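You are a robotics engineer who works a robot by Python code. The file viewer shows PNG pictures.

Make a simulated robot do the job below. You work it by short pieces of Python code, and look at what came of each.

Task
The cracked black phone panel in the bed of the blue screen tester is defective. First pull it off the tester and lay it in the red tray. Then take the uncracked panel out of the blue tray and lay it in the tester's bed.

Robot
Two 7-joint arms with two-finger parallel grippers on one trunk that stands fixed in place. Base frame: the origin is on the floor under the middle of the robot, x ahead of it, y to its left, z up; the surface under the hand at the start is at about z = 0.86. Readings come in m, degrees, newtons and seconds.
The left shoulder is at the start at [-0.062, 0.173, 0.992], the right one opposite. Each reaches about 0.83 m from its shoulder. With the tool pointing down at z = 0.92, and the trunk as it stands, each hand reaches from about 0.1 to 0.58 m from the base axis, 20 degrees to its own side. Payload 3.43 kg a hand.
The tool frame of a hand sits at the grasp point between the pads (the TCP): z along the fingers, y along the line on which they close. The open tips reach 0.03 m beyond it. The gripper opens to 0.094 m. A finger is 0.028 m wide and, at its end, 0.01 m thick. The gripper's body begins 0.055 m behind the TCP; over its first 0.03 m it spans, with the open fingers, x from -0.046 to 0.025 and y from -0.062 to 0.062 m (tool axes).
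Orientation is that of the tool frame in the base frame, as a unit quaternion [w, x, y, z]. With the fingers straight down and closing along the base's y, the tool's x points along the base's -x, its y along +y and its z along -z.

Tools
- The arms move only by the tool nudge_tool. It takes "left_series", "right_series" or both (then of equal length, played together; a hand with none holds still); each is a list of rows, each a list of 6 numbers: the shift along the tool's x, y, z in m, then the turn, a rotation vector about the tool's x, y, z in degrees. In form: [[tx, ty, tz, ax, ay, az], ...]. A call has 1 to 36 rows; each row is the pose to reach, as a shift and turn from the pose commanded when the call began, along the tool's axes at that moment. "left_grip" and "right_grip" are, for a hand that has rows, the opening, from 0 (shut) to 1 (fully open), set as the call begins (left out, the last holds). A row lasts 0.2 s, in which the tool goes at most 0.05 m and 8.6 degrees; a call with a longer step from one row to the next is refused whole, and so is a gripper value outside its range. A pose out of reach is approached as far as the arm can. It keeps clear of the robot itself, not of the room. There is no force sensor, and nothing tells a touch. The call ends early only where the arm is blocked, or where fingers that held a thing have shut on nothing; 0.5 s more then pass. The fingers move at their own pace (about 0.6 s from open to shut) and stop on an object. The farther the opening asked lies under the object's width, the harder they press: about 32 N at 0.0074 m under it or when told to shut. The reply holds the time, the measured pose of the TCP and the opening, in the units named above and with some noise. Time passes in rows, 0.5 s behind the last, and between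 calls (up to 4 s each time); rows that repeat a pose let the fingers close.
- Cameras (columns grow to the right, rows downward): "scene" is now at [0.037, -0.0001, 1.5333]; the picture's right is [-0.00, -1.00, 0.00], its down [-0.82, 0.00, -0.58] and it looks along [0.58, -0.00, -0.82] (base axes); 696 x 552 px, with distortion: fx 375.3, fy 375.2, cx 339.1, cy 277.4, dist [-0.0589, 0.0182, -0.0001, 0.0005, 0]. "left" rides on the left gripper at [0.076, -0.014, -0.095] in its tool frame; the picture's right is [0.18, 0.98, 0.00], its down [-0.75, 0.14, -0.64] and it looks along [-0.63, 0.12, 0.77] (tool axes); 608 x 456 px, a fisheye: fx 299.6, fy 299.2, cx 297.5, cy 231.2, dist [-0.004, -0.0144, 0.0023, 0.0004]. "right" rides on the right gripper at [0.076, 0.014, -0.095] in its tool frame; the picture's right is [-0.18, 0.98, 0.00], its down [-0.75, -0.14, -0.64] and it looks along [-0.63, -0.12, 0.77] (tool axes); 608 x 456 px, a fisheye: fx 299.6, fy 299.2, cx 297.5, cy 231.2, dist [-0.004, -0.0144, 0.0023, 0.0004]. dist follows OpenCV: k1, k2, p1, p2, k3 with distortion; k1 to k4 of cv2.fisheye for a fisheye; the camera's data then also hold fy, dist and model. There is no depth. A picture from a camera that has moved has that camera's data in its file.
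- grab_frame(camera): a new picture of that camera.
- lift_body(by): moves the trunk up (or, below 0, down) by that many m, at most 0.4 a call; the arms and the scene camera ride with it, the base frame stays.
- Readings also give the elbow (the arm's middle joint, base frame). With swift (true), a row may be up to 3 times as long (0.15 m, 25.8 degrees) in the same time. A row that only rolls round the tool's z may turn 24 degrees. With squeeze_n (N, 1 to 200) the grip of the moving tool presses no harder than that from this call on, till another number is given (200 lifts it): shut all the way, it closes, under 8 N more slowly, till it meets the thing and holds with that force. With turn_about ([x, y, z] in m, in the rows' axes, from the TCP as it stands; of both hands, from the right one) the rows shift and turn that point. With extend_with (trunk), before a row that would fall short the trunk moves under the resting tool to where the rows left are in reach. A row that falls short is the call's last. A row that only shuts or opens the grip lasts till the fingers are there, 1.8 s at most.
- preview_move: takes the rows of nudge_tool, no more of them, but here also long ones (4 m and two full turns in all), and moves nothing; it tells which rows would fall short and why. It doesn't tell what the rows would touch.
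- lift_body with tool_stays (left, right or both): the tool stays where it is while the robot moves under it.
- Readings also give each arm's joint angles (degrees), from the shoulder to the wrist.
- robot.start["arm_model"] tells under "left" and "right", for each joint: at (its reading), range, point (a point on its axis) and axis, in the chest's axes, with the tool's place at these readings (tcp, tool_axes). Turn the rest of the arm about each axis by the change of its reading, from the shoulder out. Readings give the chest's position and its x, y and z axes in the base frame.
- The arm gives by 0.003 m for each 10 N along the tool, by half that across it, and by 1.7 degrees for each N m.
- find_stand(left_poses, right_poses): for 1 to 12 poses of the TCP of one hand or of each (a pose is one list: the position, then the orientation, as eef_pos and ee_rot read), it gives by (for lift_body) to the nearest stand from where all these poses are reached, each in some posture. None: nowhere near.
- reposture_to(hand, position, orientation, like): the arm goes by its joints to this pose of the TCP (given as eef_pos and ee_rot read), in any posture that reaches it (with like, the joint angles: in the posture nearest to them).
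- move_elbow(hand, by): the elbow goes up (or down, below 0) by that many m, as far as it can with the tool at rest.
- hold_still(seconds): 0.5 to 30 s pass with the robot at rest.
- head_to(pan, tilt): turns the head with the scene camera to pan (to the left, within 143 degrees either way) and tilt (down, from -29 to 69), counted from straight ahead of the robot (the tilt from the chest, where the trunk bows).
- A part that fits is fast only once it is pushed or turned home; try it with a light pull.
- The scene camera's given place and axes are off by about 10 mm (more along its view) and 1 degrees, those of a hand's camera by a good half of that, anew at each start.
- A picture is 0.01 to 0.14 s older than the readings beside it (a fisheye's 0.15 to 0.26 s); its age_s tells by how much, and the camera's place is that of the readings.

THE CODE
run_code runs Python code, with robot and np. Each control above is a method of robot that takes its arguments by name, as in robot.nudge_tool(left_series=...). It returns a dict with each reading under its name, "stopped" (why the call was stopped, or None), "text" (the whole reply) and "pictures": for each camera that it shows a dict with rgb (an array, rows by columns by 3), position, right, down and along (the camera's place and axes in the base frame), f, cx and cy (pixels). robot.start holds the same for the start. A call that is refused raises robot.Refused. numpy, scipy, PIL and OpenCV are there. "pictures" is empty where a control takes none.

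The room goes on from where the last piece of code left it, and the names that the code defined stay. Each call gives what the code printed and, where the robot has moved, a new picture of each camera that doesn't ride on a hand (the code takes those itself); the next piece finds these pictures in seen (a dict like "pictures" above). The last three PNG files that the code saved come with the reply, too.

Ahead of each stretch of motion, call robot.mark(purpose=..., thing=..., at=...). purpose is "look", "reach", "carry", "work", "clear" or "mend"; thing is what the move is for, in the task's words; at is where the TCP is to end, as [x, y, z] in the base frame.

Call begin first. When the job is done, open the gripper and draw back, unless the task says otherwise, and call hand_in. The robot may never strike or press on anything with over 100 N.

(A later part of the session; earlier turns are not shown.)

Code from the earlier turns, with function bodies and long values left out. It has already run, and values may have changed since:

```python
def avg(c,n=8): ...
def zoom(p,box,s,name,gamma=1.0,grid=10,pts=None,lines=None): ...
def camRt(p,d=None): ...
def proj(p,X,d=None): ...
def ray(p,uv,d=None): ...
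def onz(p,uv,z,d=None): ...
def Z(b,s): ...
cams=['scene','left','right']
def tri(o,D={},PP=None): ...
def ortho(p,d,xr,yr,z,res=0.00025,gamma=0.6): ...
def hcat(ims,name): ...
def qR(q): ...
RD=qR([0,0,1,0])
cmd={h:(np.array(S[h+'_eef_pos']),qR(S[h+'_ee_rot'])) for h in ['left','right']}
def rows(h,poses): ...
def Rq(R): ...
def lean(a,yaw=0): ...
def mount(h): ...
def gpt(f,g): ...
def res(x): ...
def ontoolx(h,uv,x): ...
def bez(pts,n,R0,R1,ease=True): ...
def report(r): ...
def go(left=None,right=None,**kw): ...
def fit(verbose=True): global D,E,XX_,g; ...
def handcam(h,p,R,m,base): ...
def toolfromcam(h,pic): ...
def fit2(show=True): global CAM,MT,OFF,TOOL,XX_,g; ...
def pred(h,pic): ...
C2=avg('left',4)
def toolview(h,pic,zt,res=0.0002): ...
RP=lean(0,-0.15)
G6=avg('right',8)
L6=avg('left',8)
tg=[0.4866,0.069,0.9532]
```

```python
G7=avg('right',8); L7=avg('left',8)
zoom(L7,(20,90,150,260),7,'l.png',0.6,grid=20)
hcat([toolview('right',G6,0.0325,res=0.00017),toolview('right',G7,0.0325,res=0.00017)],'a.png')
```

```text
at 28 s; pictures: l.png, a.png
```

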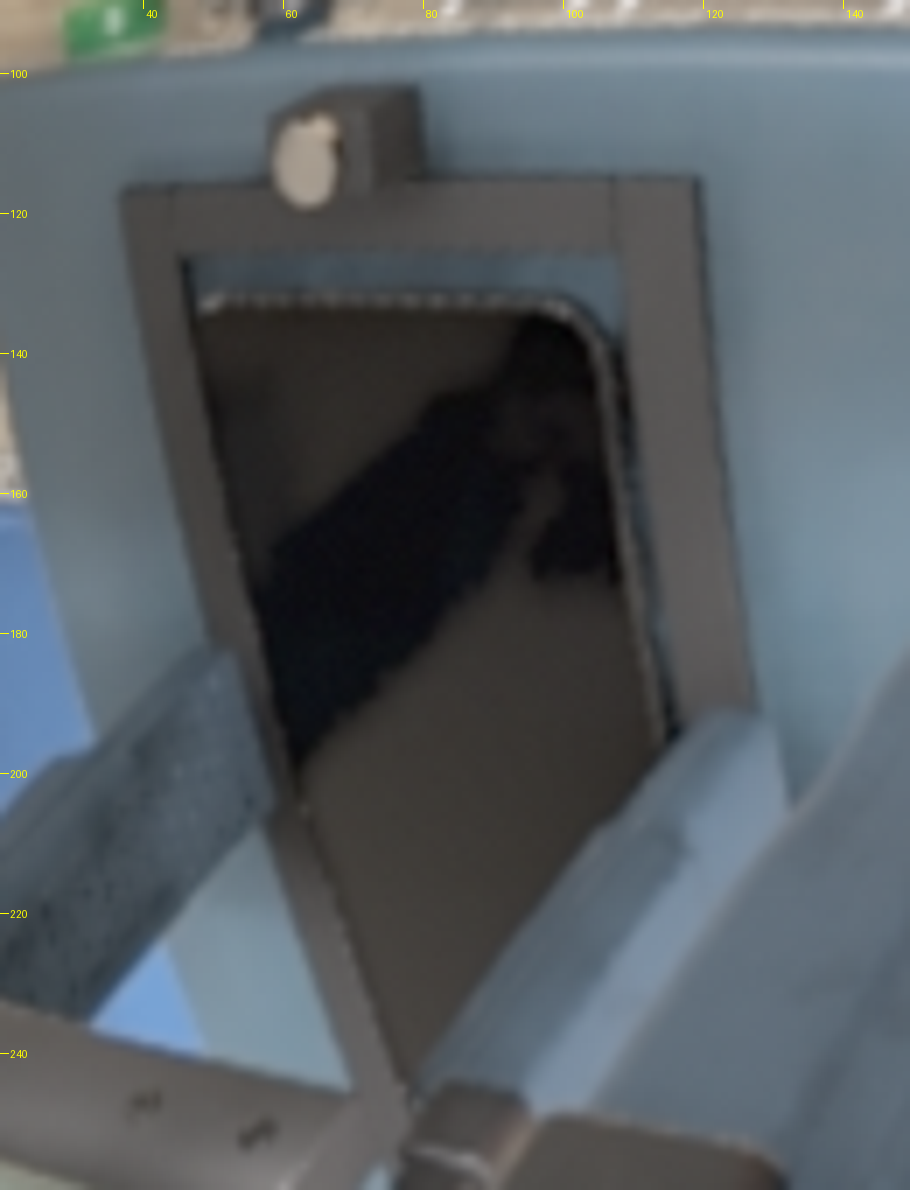

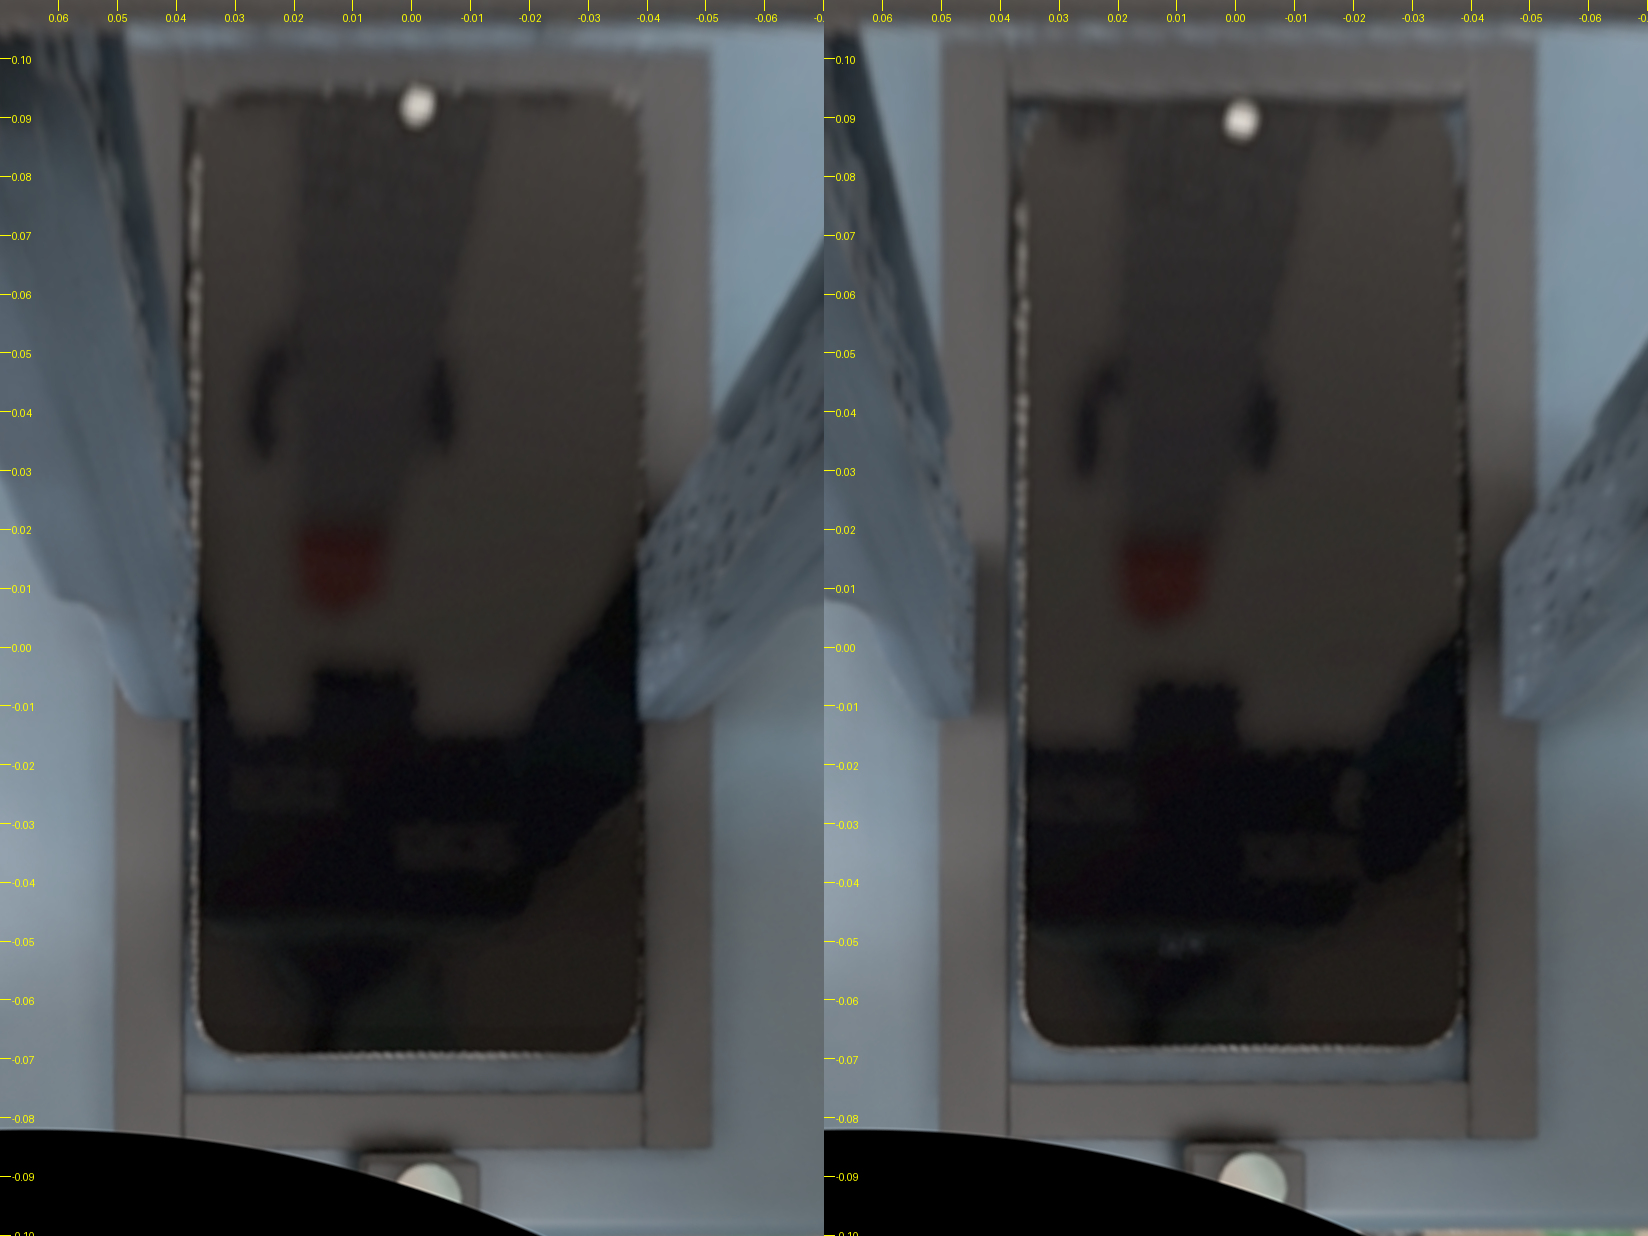

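```python
tg=[0.41,-0.06,1.06]
pr=bez([cmd['right'][0],[0.4866,0.069,1.02],tg],9,RP,RD)
pv=robot.preview_move(right_series=rows('right',pr))['text']; print(pv)
if 'every row' in pv:
    robot.mark(purpose='clear',thing='uncracked panel',at=tg)
    r=go(right=pr,right_grip=1.0)
```

```text
every row is in reach
t 30.2 stopped None chest [-0.0637, 0.0006, 1.0498]
left [0.4018, 0.2611, 1.0308] err [0.0018 0.0011 0.0008] rot err [-0.    0.34  0.  ] w 0.0841 [-3.4, 15.7, -4.6, 91.4, -20.1, 68.3, 4.8]
right [0.4115, -0.0593, 1.0602] err [0.0015 0.0007 0.0002] rot err [-0.11 -0.11 -0.  ] w 0.0939 [-28.5, 26.1, -5.0, 83.8, -19.1, 74.1, 29.0]
at 30 s; pictures: scene
```

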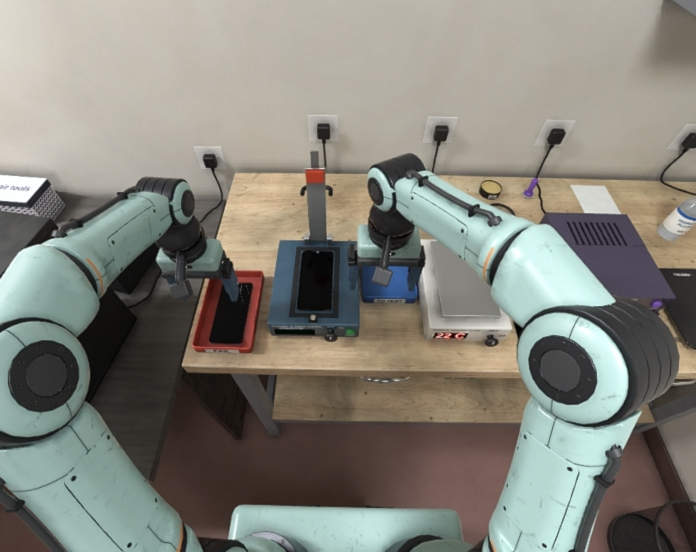

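```python
F={c:avg(c,8) for c in cams}
zoom(F['scene'],(175,140,565,380),4,'s.png',0.7,grid=0)
zoom(F['right'],(150,30,608,330),3,'r.png',0.6,grid=0)
zoom(F['left'],(0,30,450,330),3,'l.png',0.6,grid=0)
```

```text
at 30 s; pictures: s.png, r.png, l.png
```

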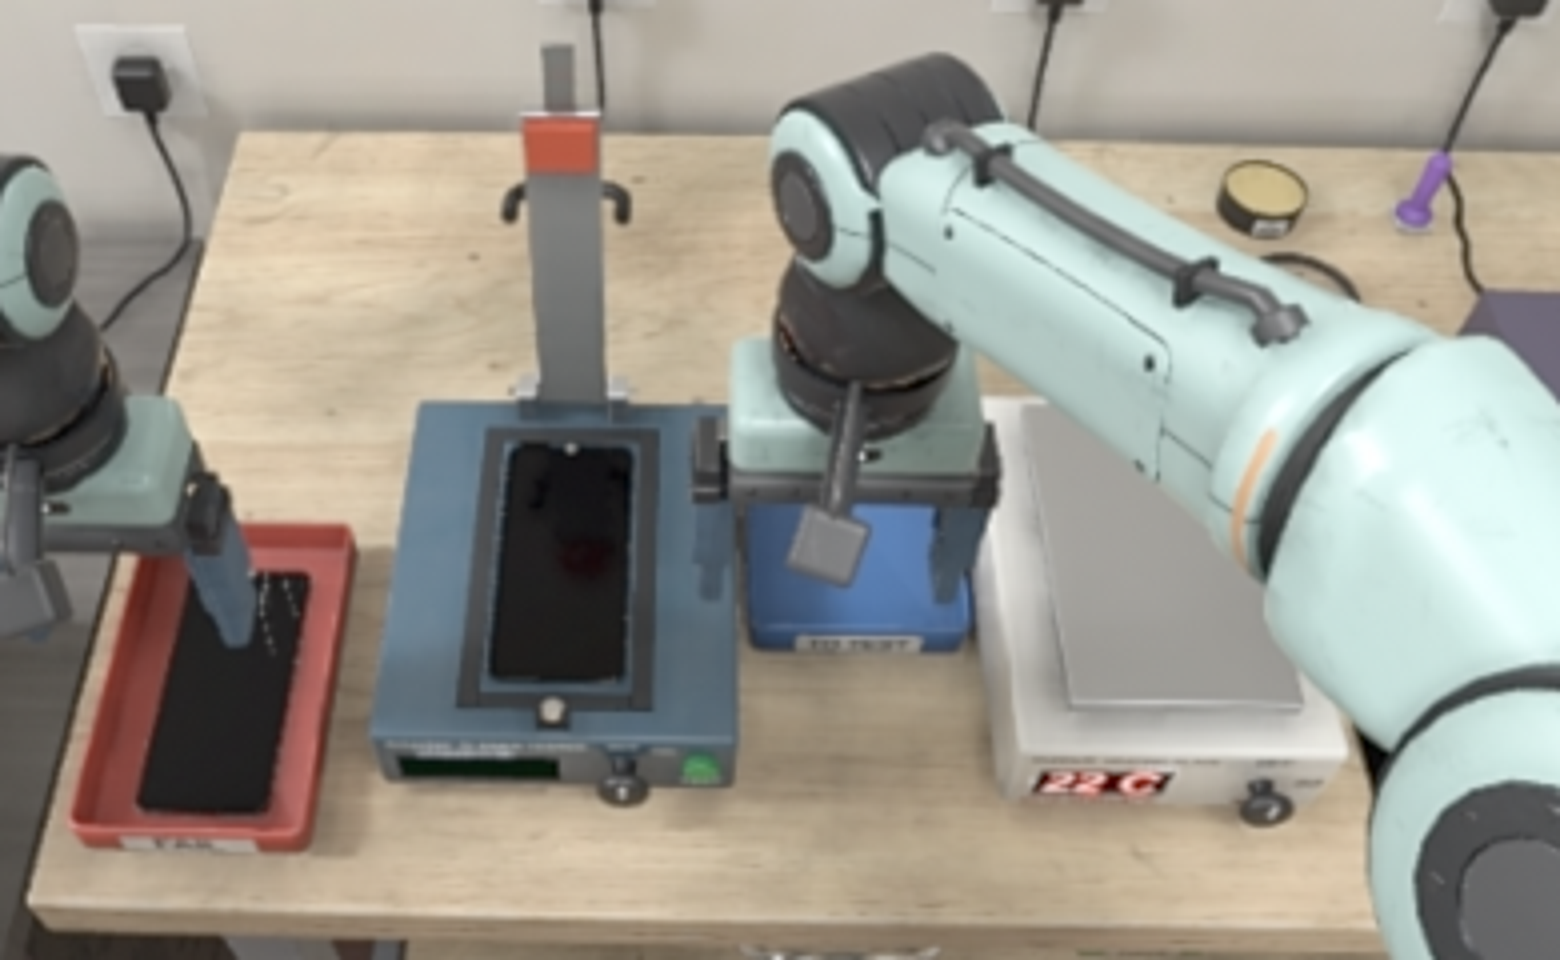

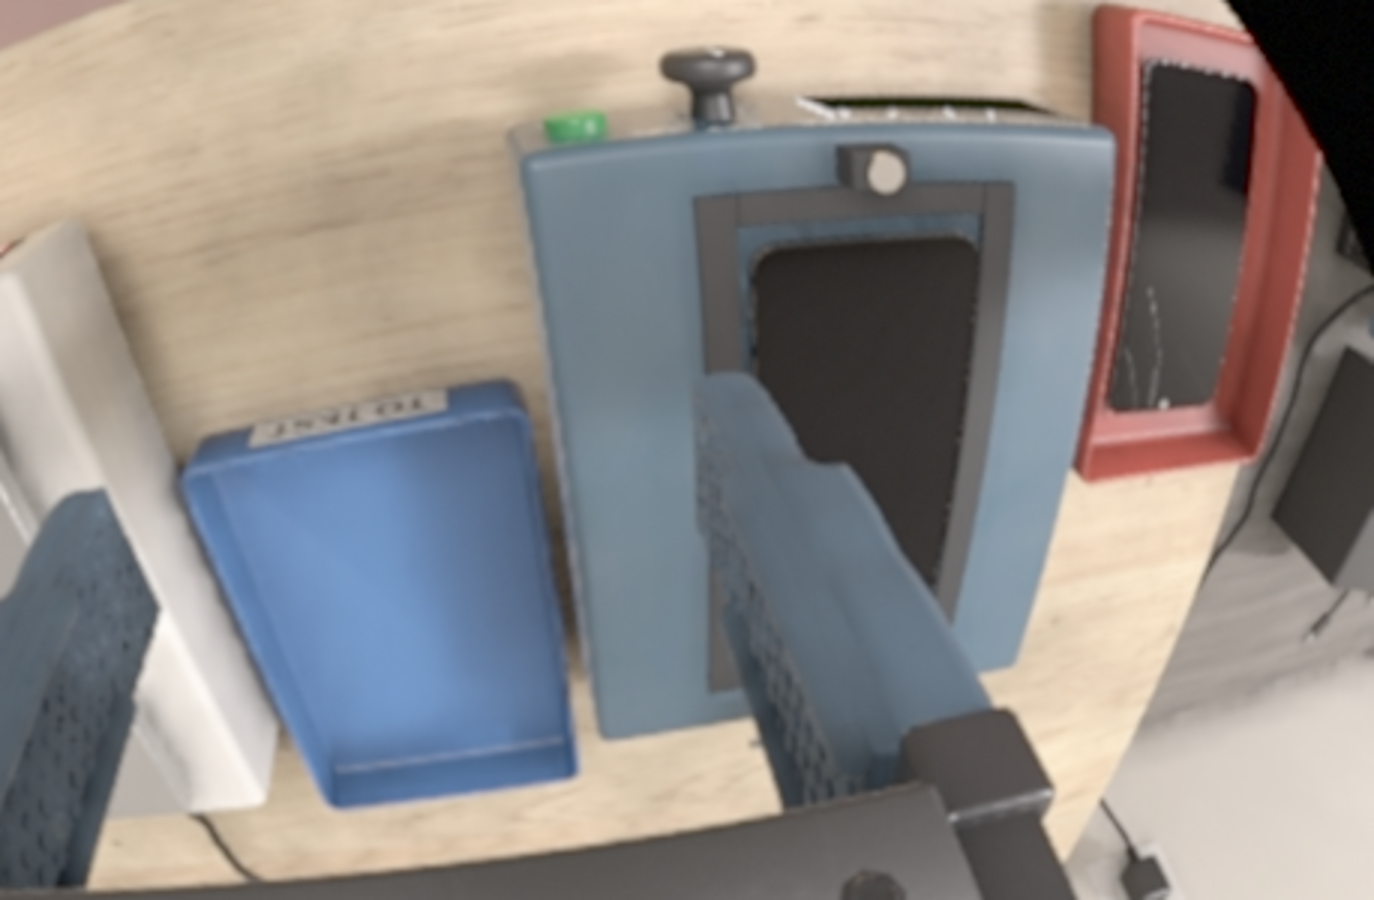

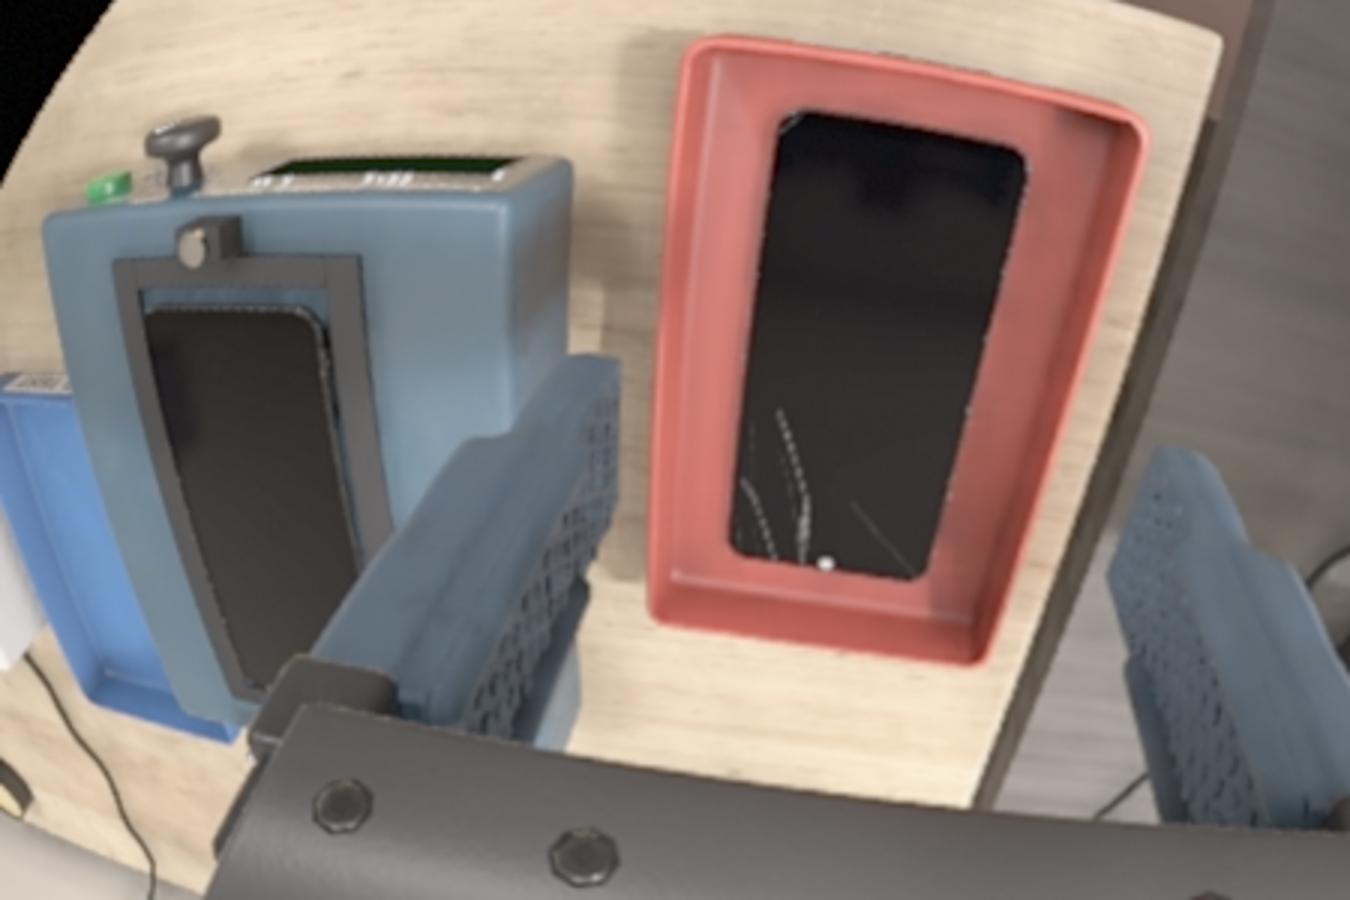

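Request:
hand_in()

```text
Handed in.
```

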